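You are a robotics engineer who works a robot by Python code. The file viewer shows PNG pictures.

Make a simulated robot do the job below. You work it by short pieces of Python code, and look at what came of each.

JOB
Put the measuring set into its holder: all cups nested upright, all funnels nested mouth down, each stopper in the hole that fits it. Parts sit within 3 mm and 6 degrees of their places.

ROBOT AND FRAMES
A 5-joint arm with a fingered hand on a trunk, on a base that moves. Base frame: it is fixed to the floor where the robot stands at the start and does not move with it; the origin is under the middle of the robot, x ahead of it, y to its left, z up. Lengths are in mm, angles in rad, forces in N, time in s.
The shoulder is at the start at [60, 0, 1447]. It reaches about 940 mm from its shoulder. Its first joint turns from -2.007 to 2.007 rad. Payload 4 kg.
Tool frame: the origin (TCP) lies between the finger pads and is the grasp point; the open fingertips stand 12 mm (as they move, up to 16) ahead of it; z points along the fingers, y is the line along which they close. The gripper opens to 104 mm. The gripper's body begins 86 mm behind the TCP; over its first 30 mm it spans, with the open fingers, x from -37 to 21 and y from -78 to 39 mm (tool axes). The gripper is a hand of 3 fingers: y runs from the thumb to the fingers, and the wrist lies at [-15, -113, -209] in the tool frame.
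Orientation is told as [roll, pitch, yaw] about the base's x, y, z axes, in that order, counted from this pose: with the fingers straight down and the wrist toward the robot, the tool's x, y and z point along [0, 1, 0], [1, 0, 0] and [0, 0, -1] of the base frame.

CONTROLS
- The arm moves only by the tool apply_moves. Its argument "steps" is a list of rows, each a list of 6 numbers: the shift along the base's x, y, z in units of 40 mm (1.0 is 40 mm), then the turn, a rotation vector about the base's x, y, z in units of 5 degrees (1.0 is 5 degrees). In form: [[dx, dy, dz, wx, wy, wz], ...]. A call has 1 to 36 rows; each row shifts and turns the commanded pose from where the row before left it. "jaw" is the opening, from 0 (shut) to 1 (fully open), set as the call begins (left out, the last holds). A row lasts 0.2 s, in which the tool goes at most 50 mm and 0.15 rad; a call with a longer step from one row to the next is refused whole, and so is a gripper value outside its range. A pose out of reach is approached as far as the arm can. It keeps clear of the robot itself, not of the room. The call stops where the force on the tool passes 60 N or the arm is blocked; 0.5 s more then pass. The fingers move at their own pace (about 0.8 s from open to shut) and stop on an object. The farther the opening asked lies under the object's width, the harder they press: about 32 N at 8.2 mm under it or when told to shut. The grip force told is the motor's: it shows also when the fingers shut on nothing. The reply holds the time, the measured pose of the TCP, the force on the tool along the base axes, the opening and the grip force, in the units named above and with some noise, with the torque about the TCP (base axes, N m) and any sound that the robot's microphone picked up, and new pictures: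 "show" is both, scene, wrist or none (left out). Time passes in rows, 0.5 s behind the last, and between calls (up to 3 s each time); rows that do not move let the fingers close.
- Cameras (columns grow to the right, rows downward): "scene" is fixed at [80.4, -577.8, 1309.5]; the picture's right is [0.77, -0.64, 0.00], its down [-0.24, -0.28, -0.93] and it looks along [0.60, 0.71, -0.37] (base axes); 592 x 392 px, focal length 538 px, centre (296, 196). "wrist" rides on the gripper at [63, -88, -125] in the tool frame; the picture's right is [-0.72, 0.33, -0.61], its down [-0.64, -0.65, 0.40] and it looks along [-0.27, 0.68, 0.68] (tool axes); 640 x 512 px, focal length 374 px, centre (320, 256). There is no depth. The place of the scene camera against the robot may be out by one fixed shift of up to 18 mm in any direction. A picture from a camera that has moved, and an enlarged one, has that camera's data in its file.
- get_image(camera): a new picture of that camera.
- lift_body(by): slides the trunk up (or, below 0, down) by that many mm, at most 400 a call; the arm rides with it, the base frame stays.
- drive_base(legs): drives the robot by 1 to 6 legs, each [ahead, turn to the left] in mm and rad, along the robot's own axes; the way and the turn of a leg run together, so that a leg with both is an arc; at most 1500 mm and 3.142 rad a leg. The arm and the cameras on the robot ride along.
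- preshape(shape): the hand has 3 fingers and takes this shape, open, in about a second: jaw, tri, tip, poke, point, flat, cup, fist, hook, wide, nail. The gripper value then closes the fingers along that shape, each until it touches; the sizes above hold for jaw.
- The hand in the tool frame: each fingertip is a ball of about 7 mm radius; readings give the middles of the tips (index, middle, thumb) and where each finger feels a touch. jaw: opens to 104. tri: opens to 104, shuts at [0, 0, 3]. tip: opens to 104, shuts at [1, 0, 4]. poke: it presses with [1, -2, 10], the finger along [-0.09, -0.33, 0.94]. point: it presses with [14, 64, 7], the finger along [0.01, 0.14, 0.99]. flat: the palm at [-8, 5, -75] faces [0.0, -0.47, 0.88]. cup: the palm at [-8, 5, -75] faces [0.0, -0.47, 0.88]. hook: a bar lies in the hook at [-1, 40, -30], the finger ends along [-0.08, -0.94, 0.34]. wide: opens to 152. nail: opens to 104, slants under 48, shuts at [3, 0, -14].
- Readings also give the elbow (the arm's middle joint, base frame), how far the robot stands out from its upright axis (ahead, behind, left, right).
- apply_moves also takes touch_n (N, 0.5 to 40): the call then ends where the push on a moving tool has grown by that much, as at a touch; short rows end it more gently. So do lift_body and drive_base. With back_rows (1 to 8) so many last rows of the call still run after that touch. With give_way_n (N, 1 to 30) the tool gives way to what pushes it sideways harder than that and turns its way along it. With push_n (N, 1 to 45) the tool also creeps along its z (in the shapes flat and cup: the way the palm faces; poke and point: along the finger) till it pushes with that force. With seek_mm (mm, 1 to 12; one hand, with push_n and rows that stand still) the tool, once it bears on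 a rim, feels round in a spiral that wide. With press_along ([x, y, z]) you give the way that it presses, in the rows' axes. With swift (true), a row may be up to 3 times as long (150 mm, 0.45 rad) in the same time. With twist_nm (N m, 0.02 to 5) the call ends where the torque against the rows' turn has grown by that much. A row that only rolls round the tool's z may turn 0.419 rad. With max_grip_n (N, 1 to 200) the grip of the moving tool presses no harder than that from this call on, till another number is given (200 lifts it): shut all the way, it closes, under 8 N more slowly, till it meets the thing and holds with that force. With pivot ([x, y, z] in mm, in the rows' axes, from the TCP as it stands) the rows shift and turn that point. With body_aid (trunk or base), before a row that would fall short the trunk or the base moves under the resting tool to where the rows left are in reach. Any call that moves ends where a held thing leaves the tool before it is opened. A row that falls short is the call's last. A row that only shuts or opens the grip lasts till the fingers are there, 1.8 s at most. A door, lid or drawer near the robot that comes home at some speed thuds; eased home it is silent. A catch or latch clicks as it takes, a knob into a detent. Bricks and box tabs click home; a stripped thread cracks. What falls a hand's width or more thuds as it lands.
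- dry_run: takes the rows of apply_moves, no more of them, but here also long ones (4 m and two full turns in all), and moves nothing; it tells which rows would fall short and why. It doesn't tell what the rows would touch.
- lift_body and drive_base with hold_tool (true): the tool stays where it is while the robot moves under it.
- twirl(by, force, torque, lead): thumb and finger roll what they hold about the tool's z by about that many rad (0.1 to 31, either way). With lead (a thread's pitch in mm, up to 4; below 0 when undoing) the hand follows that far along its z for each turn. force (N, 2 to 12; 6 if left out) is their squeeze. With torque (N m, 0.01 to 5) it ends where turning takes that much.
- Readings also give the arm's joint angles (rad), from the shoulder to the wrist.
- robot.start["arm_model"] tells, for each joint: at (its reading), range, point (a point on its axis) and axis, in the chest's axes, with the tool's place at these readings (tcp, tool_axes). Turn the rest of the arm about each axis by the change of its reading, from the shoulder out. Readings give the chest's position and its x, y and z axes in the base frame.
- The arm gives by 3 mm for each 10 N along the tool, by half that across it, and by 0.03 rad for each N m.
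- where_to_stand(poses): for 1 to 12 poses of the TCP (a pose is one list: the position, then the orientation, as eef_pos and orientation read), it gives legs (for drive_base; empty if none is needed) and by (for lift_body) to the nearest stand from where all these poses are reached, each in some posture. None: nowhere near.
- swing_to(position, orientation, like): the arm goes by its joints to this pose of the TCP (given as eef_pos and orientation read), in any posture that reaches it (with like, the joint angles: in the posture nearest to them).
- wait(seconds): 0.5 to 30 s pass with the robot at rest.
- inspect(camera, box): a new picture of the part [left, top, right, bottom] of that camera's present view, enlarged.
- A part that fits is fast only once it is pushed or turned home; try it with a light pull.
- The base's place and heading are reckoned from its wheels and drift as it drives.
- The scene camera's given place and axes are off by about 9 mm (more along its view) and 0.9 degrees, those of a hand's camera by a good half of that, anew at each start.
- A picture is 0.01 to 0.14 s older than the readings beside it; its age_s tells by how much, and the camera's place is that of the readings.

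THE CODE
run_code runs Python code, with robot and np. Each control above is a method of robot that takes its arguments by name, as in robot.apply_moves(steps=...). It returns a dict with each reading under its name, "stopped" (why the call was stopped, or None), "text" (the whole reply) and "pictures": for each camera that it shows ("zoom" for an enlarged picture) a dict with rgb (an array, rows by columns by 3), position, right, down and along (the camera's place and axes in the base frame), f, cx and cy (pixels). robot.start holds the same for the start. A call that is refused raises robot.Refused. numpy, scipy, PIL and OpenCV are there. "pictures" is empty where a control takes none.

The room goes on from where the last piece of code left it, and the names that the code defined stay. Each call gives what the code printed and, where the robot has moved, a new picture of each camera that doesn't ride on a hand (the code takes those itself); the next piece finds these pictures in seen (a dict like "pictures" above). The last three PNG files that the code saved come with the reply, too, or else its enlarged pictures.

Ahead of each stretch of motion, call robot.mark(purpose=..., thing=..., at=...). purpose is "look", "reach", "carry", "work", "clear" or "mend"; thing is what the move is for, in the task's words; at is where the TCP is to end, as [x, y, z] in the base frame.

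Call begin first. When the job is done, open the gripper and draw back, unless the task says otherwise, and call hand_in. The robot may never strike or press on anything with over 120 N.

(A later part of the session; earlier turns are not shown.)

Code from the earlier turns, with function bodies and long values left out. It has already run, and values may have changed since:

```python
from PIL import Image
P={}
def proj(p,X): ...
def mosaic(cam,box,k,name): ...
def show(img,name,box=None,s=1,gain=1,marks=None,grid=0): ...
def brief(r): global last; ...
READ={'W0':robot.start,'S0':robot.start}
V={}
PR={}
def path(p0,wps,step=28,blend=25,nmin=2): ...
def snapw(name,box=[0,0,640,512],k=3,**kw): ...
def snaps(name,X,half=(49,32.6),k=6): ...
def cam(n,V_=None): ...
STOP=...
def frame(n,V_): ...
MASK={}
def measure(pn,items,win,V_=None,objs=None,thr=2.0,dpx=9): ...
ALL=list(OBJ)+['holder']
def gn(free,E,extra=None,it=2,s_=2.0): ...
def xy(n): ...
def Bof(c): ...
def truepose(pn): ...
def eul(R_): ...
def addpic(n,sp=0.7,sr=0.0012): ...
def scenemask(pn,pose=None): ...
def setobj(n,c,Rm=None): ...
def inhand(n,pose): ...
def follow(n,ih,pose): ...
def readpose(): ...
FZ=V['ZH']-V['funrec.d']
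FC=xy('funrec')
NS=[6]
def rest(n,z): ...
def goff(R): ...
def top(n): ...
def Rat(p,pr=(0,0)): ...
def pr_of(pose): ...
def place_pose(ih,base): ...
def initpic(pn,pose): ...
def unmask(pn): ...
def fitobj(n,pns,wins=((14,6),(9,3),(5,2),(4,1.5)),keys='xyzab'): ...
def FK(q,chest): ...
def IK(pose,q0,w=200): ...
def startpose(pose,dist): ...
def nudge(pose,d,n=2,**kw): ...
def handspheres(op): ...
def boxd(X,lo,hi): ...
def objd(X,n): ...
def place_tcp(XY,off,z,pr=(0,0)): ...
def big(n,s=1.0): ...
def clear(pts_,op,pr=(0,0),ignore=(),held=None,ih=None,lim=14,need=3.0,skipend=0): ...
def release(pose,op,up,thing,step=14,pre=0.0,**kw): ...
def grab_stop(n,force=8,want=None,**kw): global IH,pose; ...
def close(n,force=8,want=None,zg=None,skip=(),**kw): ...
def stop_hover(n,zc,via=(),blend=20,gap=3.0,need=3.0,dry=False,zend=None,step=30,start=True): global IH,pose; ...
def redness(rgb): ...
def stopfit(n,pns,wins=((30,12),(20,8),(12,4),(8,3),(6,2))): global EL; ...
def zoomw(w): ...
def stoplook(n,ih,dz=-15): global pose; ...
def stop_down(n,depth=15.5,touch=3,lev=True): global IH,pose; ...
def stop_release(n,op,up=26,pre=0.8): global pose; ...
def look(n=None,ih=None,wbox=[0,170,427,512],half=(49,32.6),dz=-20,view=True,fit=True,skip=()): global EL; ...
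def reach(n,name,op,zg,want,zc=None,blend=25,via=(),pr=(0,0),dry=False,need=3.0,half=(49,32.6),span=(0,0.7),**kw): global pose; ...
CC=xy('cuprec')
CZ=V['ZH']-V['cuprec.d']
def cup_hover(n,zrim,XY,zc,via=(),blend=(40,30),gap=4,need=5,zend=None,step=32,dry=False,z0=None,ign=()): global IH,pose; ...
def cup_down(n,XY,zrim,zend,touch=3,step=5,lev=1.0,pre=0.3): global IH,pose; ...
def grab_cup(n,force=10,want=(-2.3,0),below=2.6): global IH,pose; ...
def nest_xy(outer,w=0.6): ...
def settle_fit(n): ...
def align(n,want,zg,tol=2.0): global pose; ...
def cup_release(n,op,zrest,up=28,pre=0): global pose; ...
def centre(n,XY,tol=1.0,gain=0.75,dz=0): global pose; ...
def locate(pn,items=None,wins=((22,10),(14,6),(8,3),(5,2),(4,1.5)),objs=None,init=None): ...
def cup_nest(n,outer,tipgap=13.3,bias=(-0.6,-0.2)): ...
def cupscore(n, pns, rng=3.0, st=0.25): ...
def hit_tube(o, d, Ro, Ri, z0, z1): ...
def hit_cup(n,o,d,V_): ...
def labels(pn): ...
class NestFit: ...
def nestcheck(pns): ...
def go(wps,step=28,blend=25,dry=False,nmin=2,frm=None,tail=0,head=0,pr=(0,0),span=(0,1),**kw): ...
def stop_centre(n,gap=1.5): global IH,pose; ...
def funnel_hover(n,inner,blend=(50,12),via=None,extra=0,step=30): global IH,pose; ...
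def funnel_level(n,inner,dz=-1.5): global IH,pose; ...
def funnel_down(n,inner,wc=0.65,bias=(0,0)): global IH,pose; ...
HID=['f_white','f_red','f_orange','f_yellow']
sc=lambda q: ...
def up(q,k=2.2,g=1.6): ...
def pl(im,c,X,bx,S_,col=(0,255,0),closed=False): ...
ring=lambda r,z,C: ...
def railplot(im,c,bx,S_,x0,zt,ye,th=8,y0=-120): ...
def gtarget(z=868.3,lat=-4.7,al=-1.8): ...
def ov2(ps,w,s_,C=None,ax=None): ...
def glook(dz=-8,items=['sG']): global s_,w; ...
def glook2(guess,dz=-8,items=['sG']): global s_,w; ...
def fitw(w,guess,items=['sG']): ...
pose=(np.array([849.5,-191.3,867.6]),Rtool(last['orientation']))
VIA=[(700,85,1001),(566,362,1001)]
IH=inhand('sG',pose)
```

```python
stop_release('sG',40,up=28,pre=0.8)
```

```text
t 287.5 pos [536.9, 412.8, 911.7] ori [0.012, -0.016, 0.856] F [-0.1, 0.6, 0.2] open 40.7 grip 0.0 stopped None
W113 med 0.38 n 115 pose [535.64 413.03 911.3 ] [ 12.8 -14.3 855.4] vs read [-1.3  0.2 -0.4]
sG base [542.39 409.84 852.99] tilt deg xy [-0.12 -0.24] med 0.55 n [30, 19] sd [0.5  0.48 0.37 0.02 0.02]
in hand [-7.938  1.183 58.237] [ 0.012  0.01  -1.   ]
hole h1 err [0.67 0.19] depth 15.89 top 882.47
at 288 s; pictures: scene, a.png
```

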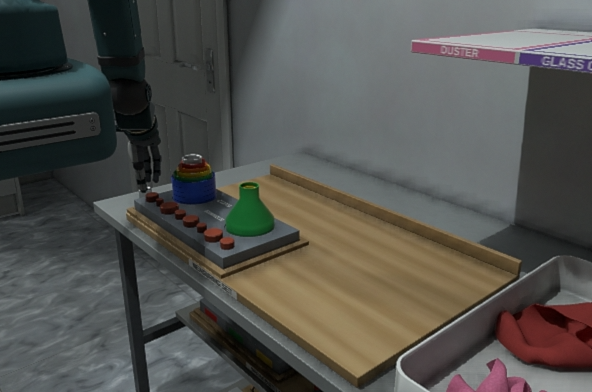

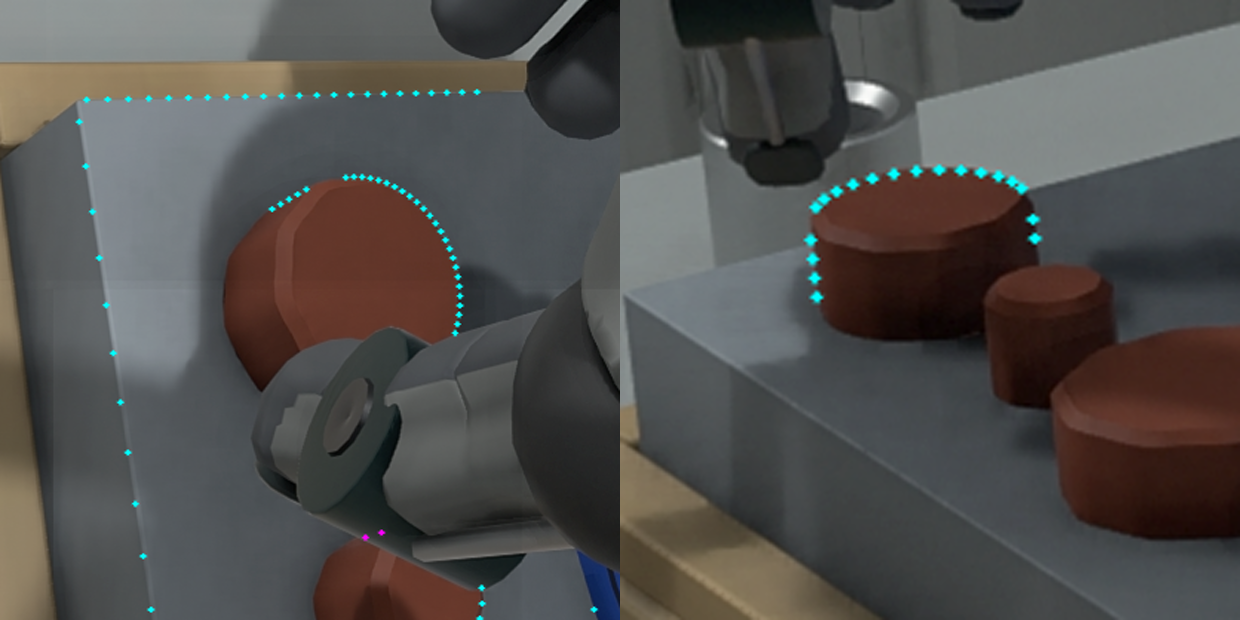

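```python
p=robot.get_image(camera='wrist')['pictures']['wrist'];show(p['rgb'],'a',s=1.6,gain=1.4)
st=robot.start['pictures']['scene'];show(st['rgb'],'b',s=2,gain=1.2)
q=mosaic('scene',[100,150,198.7,215.3],6,'T3');show(q['rgb'],'c',s=1.8,gain=1.5)
```

```text
at 288 s; pictures: a.png, b.png, c.png
```

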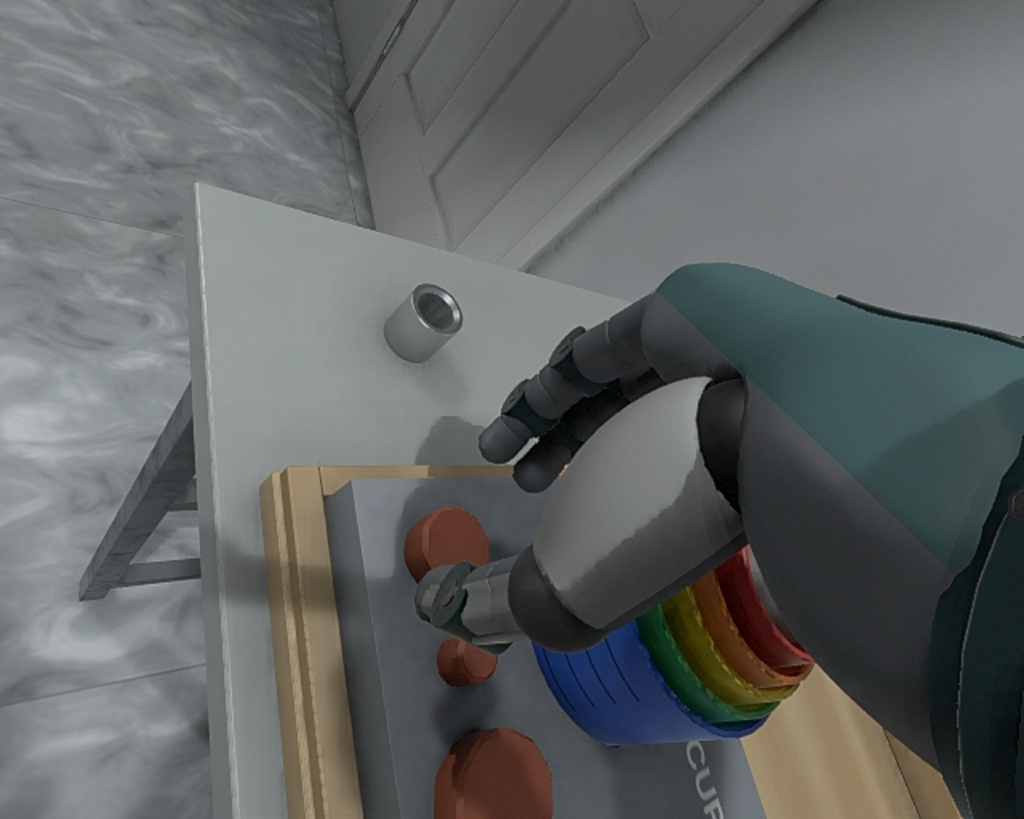

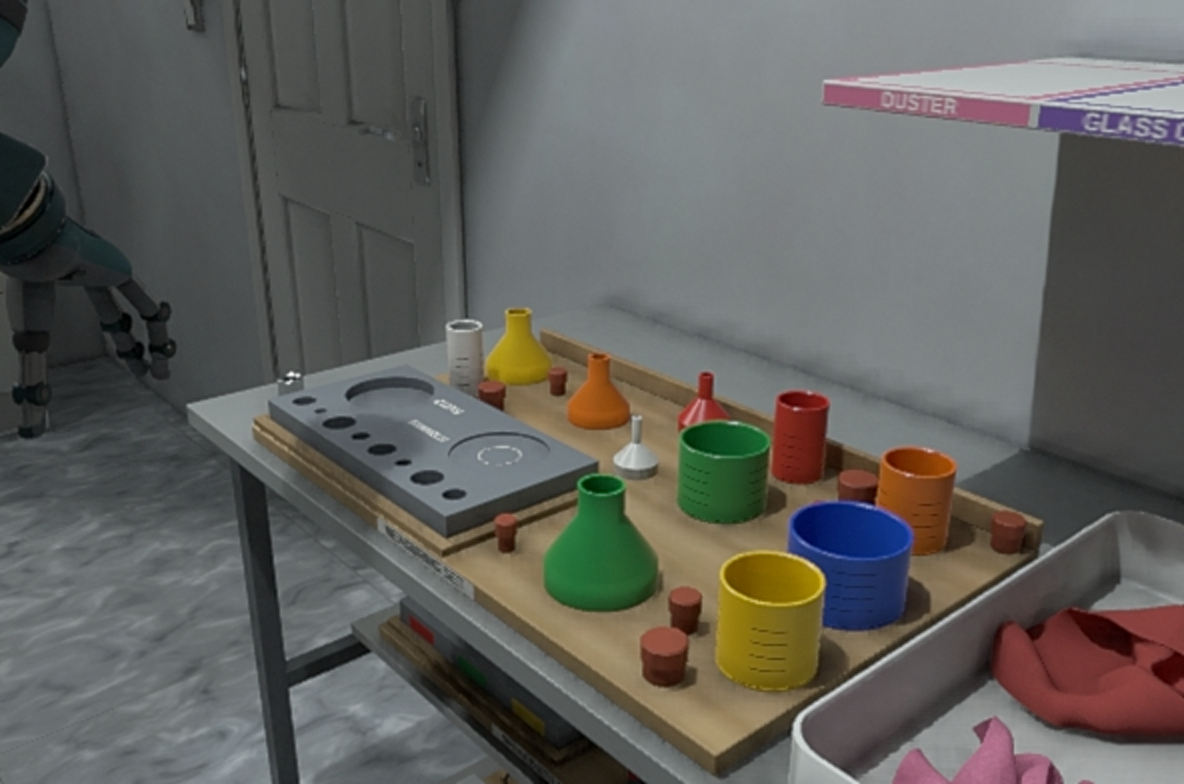

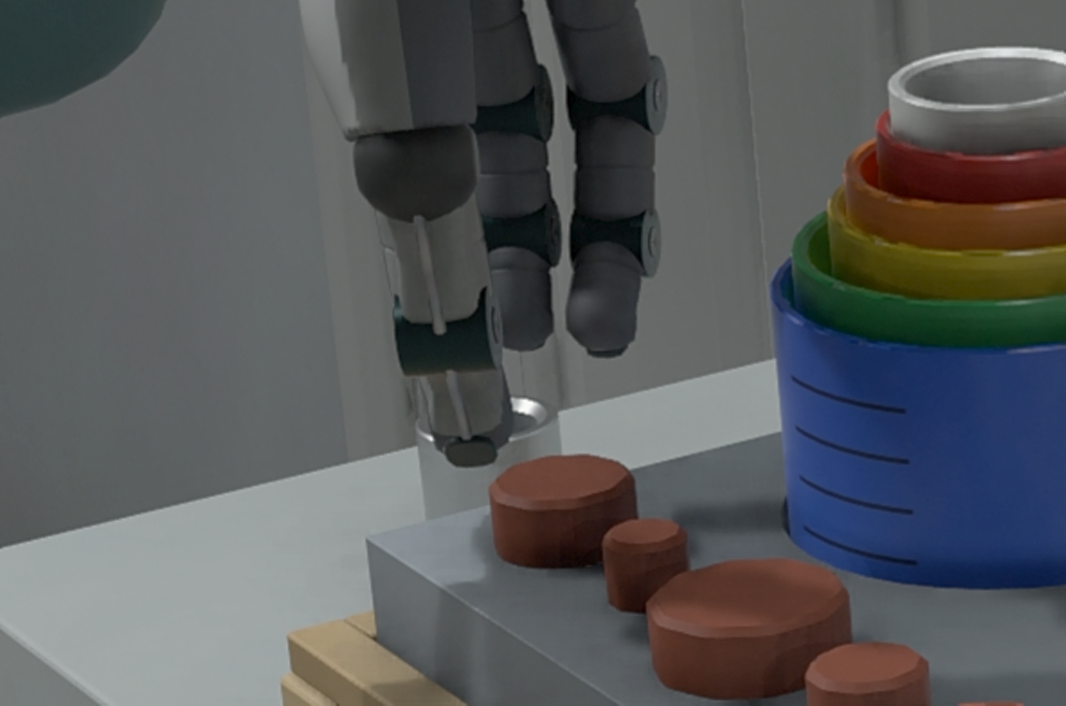

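```python
end=np.array([492,360,1035.]);wps=[pose[0]+[0,0,55],end]
clear(path(pose[0],wps,28,40),104,(0,0),need=5)
robot.mark(purpose='clear',thing='measuring set holder',at=end.tolist())
r=go(wps,frm=pose,blend=40,jaw=1.0,pr=(0,0));print(r['fingertips'],r.get('touch'),r.get('sound'))
q=mosaic('scene',[120,145,315,275],6,'T4');show(q['rgb'],'a',s=1.1,gain=1.3)
p=robot.get_image(camera='wrist')['pictures']['wrist'];show(p['rgb'],'b',s=1.6,gain=1.4)
```

```text
clear {}
t 289.6 pos [490.8, 361.5, 1035.6] ori [0.004, -0.004, 0.867] F [-0.6, 0.0, 0.2] open 99.6 grip 0.0 stopped None
  rows 8 err [-1.2  1.5  0.6] rot err [ 5.6  0.5 -2.4] chest z 1323.0 
[[6.5, 58.0, 3.3], [-10.9, 58.6, 4.4], [0.0, -60.5, 2.0]] None None
at 290 s; pictures: scene, a.png, b.png
```

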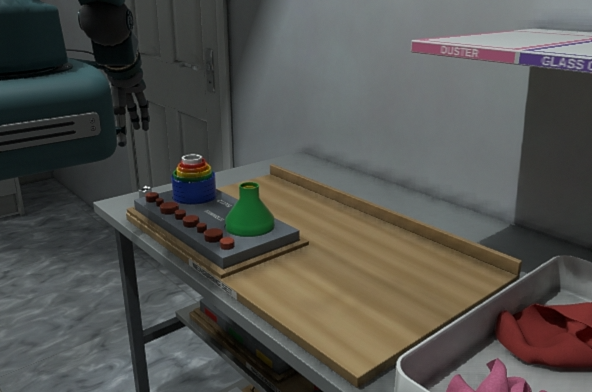

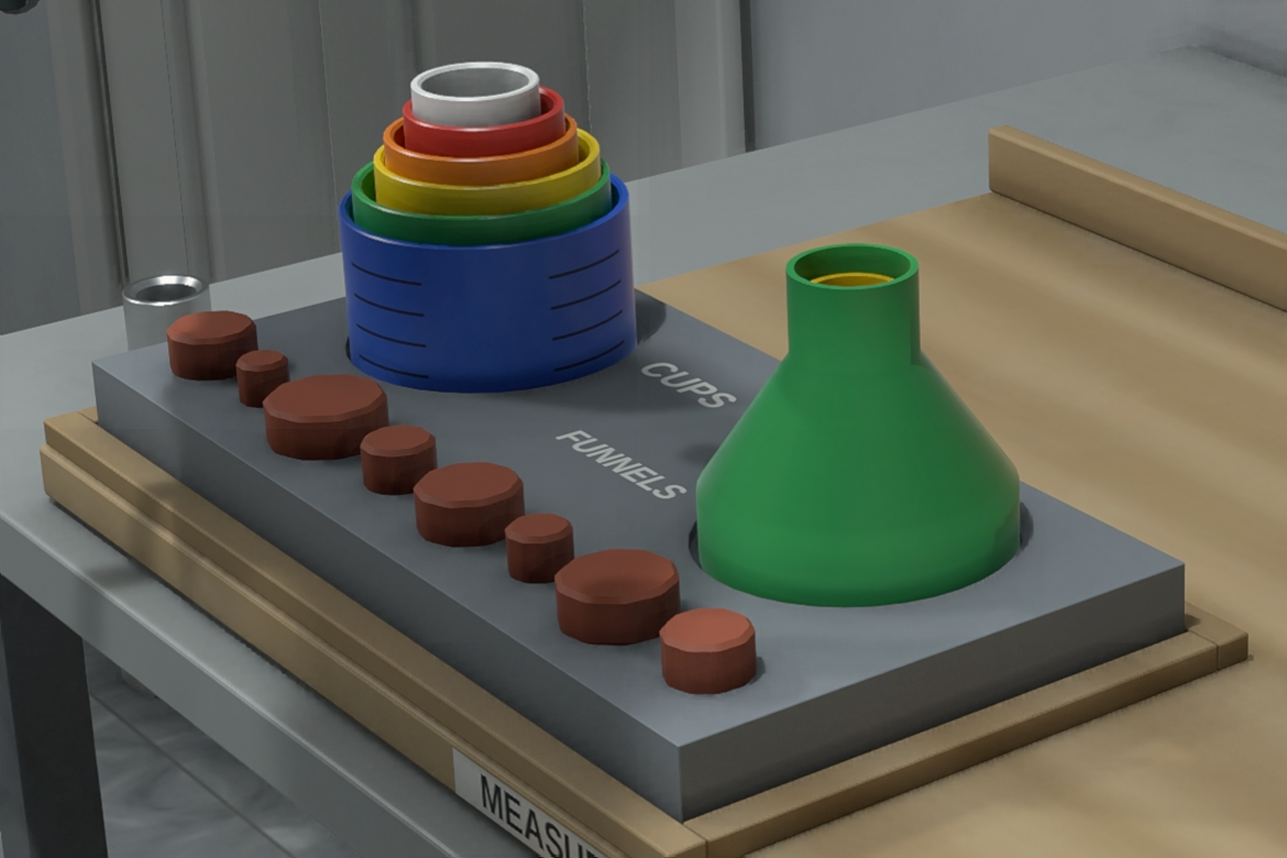

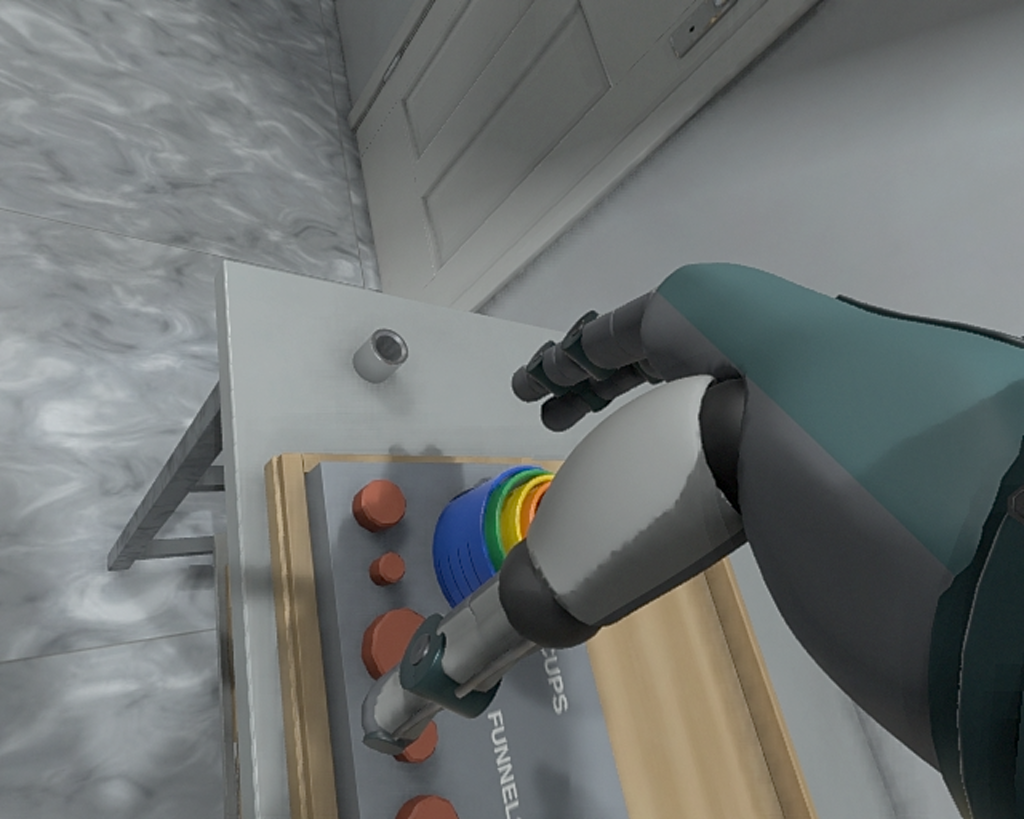

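```python
NS[0]+=1;w=f'W{NS[0]}';snapw(w,[0,170,427,512]);pose,E_=locate(w,[k for k in ALL if k not in HID])
s_=f'S{NS[0]}h';snaps(s_,np.r_[CC,925],(49,32.6));scenemask(s_,pose)
try: nestcheck([w,s_,'W113'])
except Exception as e: print('nest',e)
s2='Sfin';mosaic('scene',[120,145,315,275],6,s2);READ[s2]=last;scenemask(s2,pose)
for n in STOP:
    h=STOP[n][1];setobj(n,[*xy(h),V['ZH']-15.6]);PR[n+'.x']=(V[n+'.x'],0.6);PR[n+'.y']=(V[n+'.y'],0.6);PR[n+'.a']=PR[n+'.b']=(0,0.02)
    for win,sg in ((8,3),(5,2)):
        E_=measure(s2,[n],win);m,sd=gn([f'{n}.{k}' for k in 'xyzab'],E_,None,2,sg)
    print(n,STOP[n][0],'hole dia',round(2*V[h+'.R'],1),'err',(xy(n)-xy(h)).round(1),'top',round(top(n),1))
n='f_green';setobj(n,[*xy(n),FZ])
for win,sg in ((8,3),(5,2)):
    E_=measure(s2,[n],win);m,sd=gn([f'{n}.{k}' for k in 'xyzab'],E_,None,2,sg)
c,Rm=frame(n,V);print(n,(c[:2]-FC).round(1),round(c[2]-FZ,1),np.degrees(Rm[:2,2]).round(1))
```

```text
W114 med 0.42 n 231 pose [ 491.14  361.46 1034.77] [  5.1  -2.4 866.3] vs read [ 0.3 -0.  -0.8]
826 [('blue', [-0.8, -0.1], 0.4), ('green', [-0.9, 0.2], 4.0), ('yellow', [1.5, -0.5], 7.6), ('orange', [-0.6, -0.7], 12.2), ('red', [0.3, -1.4], 16.4), ('white', [0.4, 2.9], 20.2)]
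sH 12 hole dia 13.0 err [-0.1  0. ] top 882.8
sC 15 hole dia 16.2 err [ 0.3 -0.1] top 882.7
sB 18 hole dia 19.1 err [ 0.2 -0.1] top 883.1
sD 21 hole dia 22.2 err [ 0.3 -0.2] top 882.9
sG 24 hole dia 25.1 err [ 0.3 -0.1] top 882.9
sA 27 hole dia 28.3 err [ 0.4 -0.2] top 882.7
sE 30 hole dia 31.2 err [ 0.2 -0.1] top 882.6
sF 33 hole dia 34.1 err [ 0.1 -0. ] top 883.0
f_green [ 0.8 -0.3] -0.4 [0.4 0.4]
at 290 s; pictures: a.png
```

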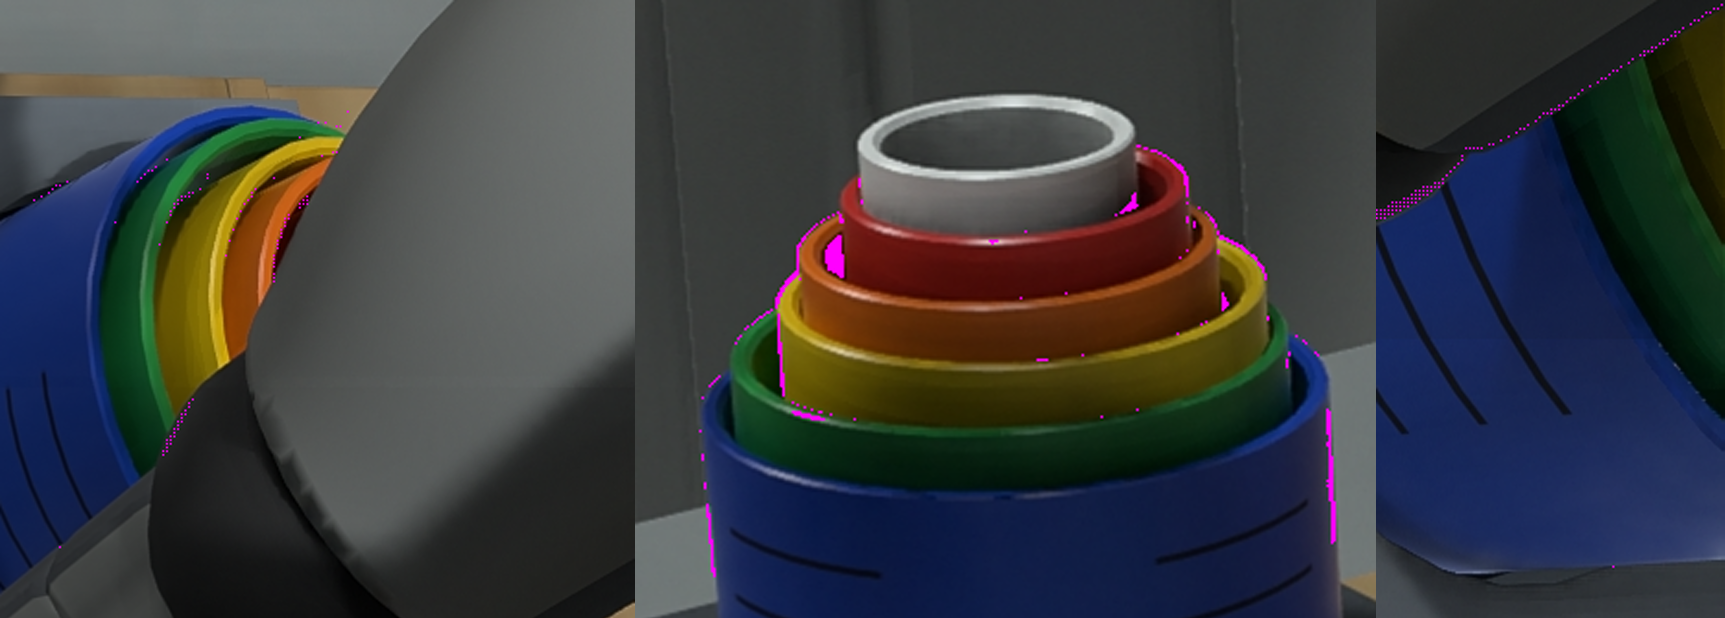

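```python
print({k:round(float(v),2) for k,v in V.items() if k.startswith('c_white') or k.startswith('c_red')},CC,CZ)
X=np.r_[CC,956]
cand=[]
for k,p in P.items():
    if p.get('cam') is None or k not in READ: continue
    if READ[k]['t']<150: continue
    if p['cam']=='wrist' and f'{k}_0' not in V: continue
    cc=cam(k);d=(X-cc['position'])@cc['along']
    if d<=0: continue
    u=proj(cc,X);H_,W_=p['rgb'].shape[:2]
    if 40<u[0]<W_-40 and 30<u[1]<H_-30:
        m=MASK.get(k);cand.append(k);print(k,p['cam'],READ[k]['t'],cc['position'].round(0),u.round(0),round(d),'masked' if m is not None and m[int(u[1]),int(u[0])] else '')
```

```text
{'c_red.x': 623.84, 'c_red.y': 372.29, 'c_red.R': 25.04, 'c_red.w': 3.51, 'c_red.H': 77.32, 'c_white.x': 623.94, 'c_white.y': 376.55, 'c_white.R': 20.02, 'c_white.w': 3.51, 'c_white.H': 81.64, 'c_red.z': 871.88, 'c_red.a': 0.0, 'c_red.b': 0.0, 'c_white.z': 875.68, 'c_white.a': -0.0, 'c_white.b': 0.0} [623.539 373.664] 855.4824555499969
W59 wrist 155.5 [ 507.  361. 1137.] [786. 544.] 207 
S59h scene 155.5 [  88. -585. 1296.] [302. 296.] 1126 
W60 wrist 159.3 [ 504.  357. 1077.] [997. 424.] 169 
S60h scene 159.3 [  88. -585. 1296.] [290. 143.] 1126 masked
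W61 wrist 161.4 [ 504.  357. 1105.] [889. 477.] 188 
S61h scene 161.4 [  88. -585. 1296.] [294. 177.] 1126 
W64 wrist 172.1 [ 504.  359. 1147.] [781. 529.] 217 
S64h scene 172.1 [  88. -585. 1296.] [307. 308.] 1126 
W65 wrist 175.8 [ 506.  360. 1086.] [963. 449.] 174 
S65h scene 175.8 [  88. -585. 1296.] [294. 167.] 1126 
W66 wrist 178.3 [ 504.  359. 1115.] [869. 494.] 195 
S66h scene 178.3 [  88. -585. 1296.] [302. 203.] 1126 
W69 wrist 187.2 [ 505.  358. 1162.] [732. 547.] 226 
S69h scene 187.2 [  88. -585. 1296.] [306. 358.] 1126 
W70 wrist 191.6 [ 505.  358. 1092.] [935. 463.] 178 
S70h scene 191.6 [  88. -585. 1296.] [296. 185.] 1126 
W71 wrist 193.5 [ 504.  359. 1121.] [848. 498.] 199 
S71h scene 193.5 [  88. -585. 1296.] [302. 220.] 1126 
W72 wrist 195.5 [ 606.  377. 1061.] [285. 816.] 84 
S72h scene 195.5 [  88. -585. 1296.] [ 60. 185.] 1126 
W73 wrist 197.7 [ 606.  377. 1059.] [282. 823.] 82 
S73h scene 197.7 [  88. -585. 1296.] [ 96. 185.] 1126 
W74 wrist 200.2 [ 506.  359. 1174.] [716. 550.] 235 
S74h scene 200.2 [  88. -585. 1296.] [308. 388.] 1126 
W75 wrist 203.9 [ 504.  359. 1104.] [913. 465.] 187 
S75h scene 203.9 [  88. -585. 1296.] [302. 209.] 1126 masked
W76 wrist 204.4 [ 506.  360. 1104.] [909. 479.] 185 
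S76h scene 204.4 [  88. -585. 1296.] [300. 209.] 1126 masked
W77 wrist 206.8 [ 506.  362. 1135.] [813. 528.] 207 
S77h scene 206.8 [  88. -585. 1296.] [304. 254.] 1126 
W114 wrist 289.6 [ 377.  324. 1174.] [1110.  466.] 325 masked
S114h scene 289.6 [  88. -585. 1296.] [289. 112.] 1126 
Sfin scene 289.6 [  88. -585. 1296.] [434.  75.] 1126
at 290 s; pictures: none, as the robot has not moved
```

```python
from scipy.ndimage import map_coordinates,gaussian_filter
def projN(c,X):
    d=X-c['position'];z=d@c['along'];return np.c_[c['cx']+c['f']*(d@c['right'])/z,c['cy']+c['f']*(d@c['down'])/z]
def rimscore(pn,x,R,wd,Gs={}):
    if pn not in Gs: Gs[pn]=gaussian_filter(P[pn]['rgb'].astype(float).min(-1),0.8)
    c=cam(pn);s=0
    f=lambda r:map_coordinates(Gs[pn],(projN(c,ring(r,x[2],x[:2]))-0.5)[:,::-1].T,order=1)
    ok=np.ones(60,bool)
    if P[pn]['cam']=='wrist':
        u=projN(c,ring(R-wd/2,x[2],x[:2])).astype(int);ok=~MASK[pn][u[:,1],u[:,0]]
    return (np.clip(f(R-0.5)-f(R+0.5),-40,40)+np.clip(f(R-wd+0.5)-f(R-wd-0.5),-40,40))[ok].mean()
from scipy.optimize import minimize
for pns in (['W77','S77h'],['W77','S114h'],['W77','Sfin']):
    best=None
    for dx in (-1.5,0,1.5):
        for dy in (-1.5,0,1.5,3):
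            o=minimize(lambda x:-sum(rimscore(pn,x,20.0,3.5) for pn in pns),np.r_[CC+[dx,dy],957.3],method='Nelder-Mead',options=dict(initial_simplex=np.r_[CC+[dx,dy],957.3]+np.vstack([np.zeros(3),np.eye(3)*0.7]),xatol=0.03,fatol=0.05))
            if best is None or o.fun<best.fun:best=o
    print(pns,(best.x[:2]-CC).round(2),best.x[2].round(2),round(best.fun,1))
outs=[]
for pn,hw,S_ in (('W77',170,1.4),('S77h',80,2.975),('S114h',80,2.975)):
    c=cam(pn);u0=proj(c,np.r_[CC,952]).astype(int);bx=[u0[0]-hw,u0[1]-hw,u0[0]+hw,u0[1]+hw];im=show(P[pn]['rgb'],None,box=bx,s=S_,gain=1.3)
    for r_ in (20,16.5): pl(im,c,ring(r_,best.x[2],best.x[:2]),bx,S_)
    outs.append(im[:475])
Image.fromarray(np.hstack(outs)).save('a.png')
```

```text
['W77', 'S77h'] [-0.79  0.12] 956.44 -112.1
['W77', 'S114h'] [-0.7   0.12] 956.31 -136.0
['W77', 'Sfin'] [-0.72  0.1 ] 956.35 -136.6
at 290 s; pictures: a.png
```

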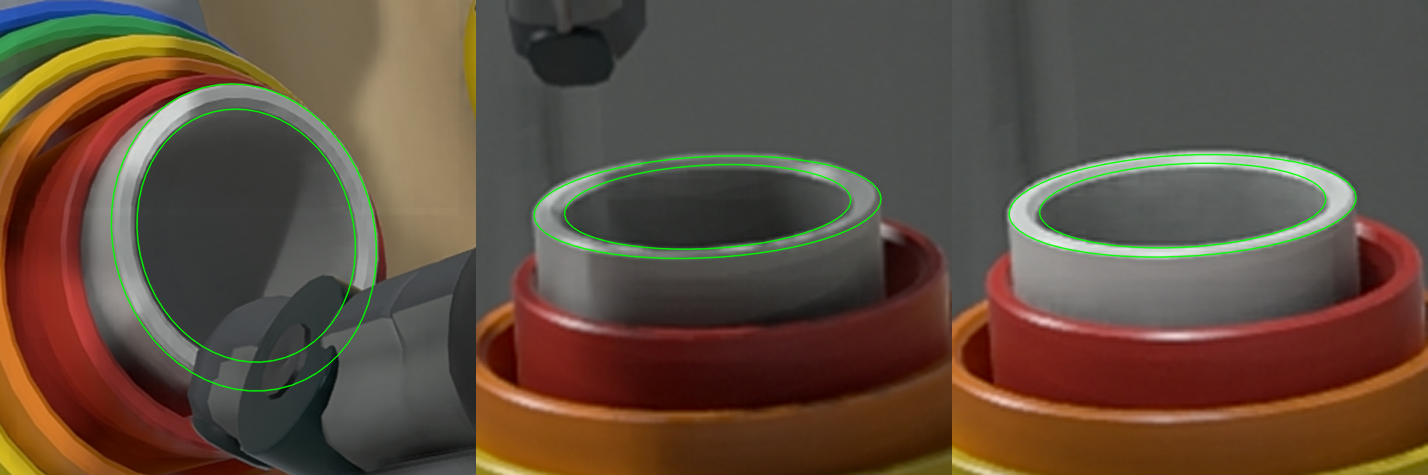

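Request:
hand_in()

```text
Handed in.
```

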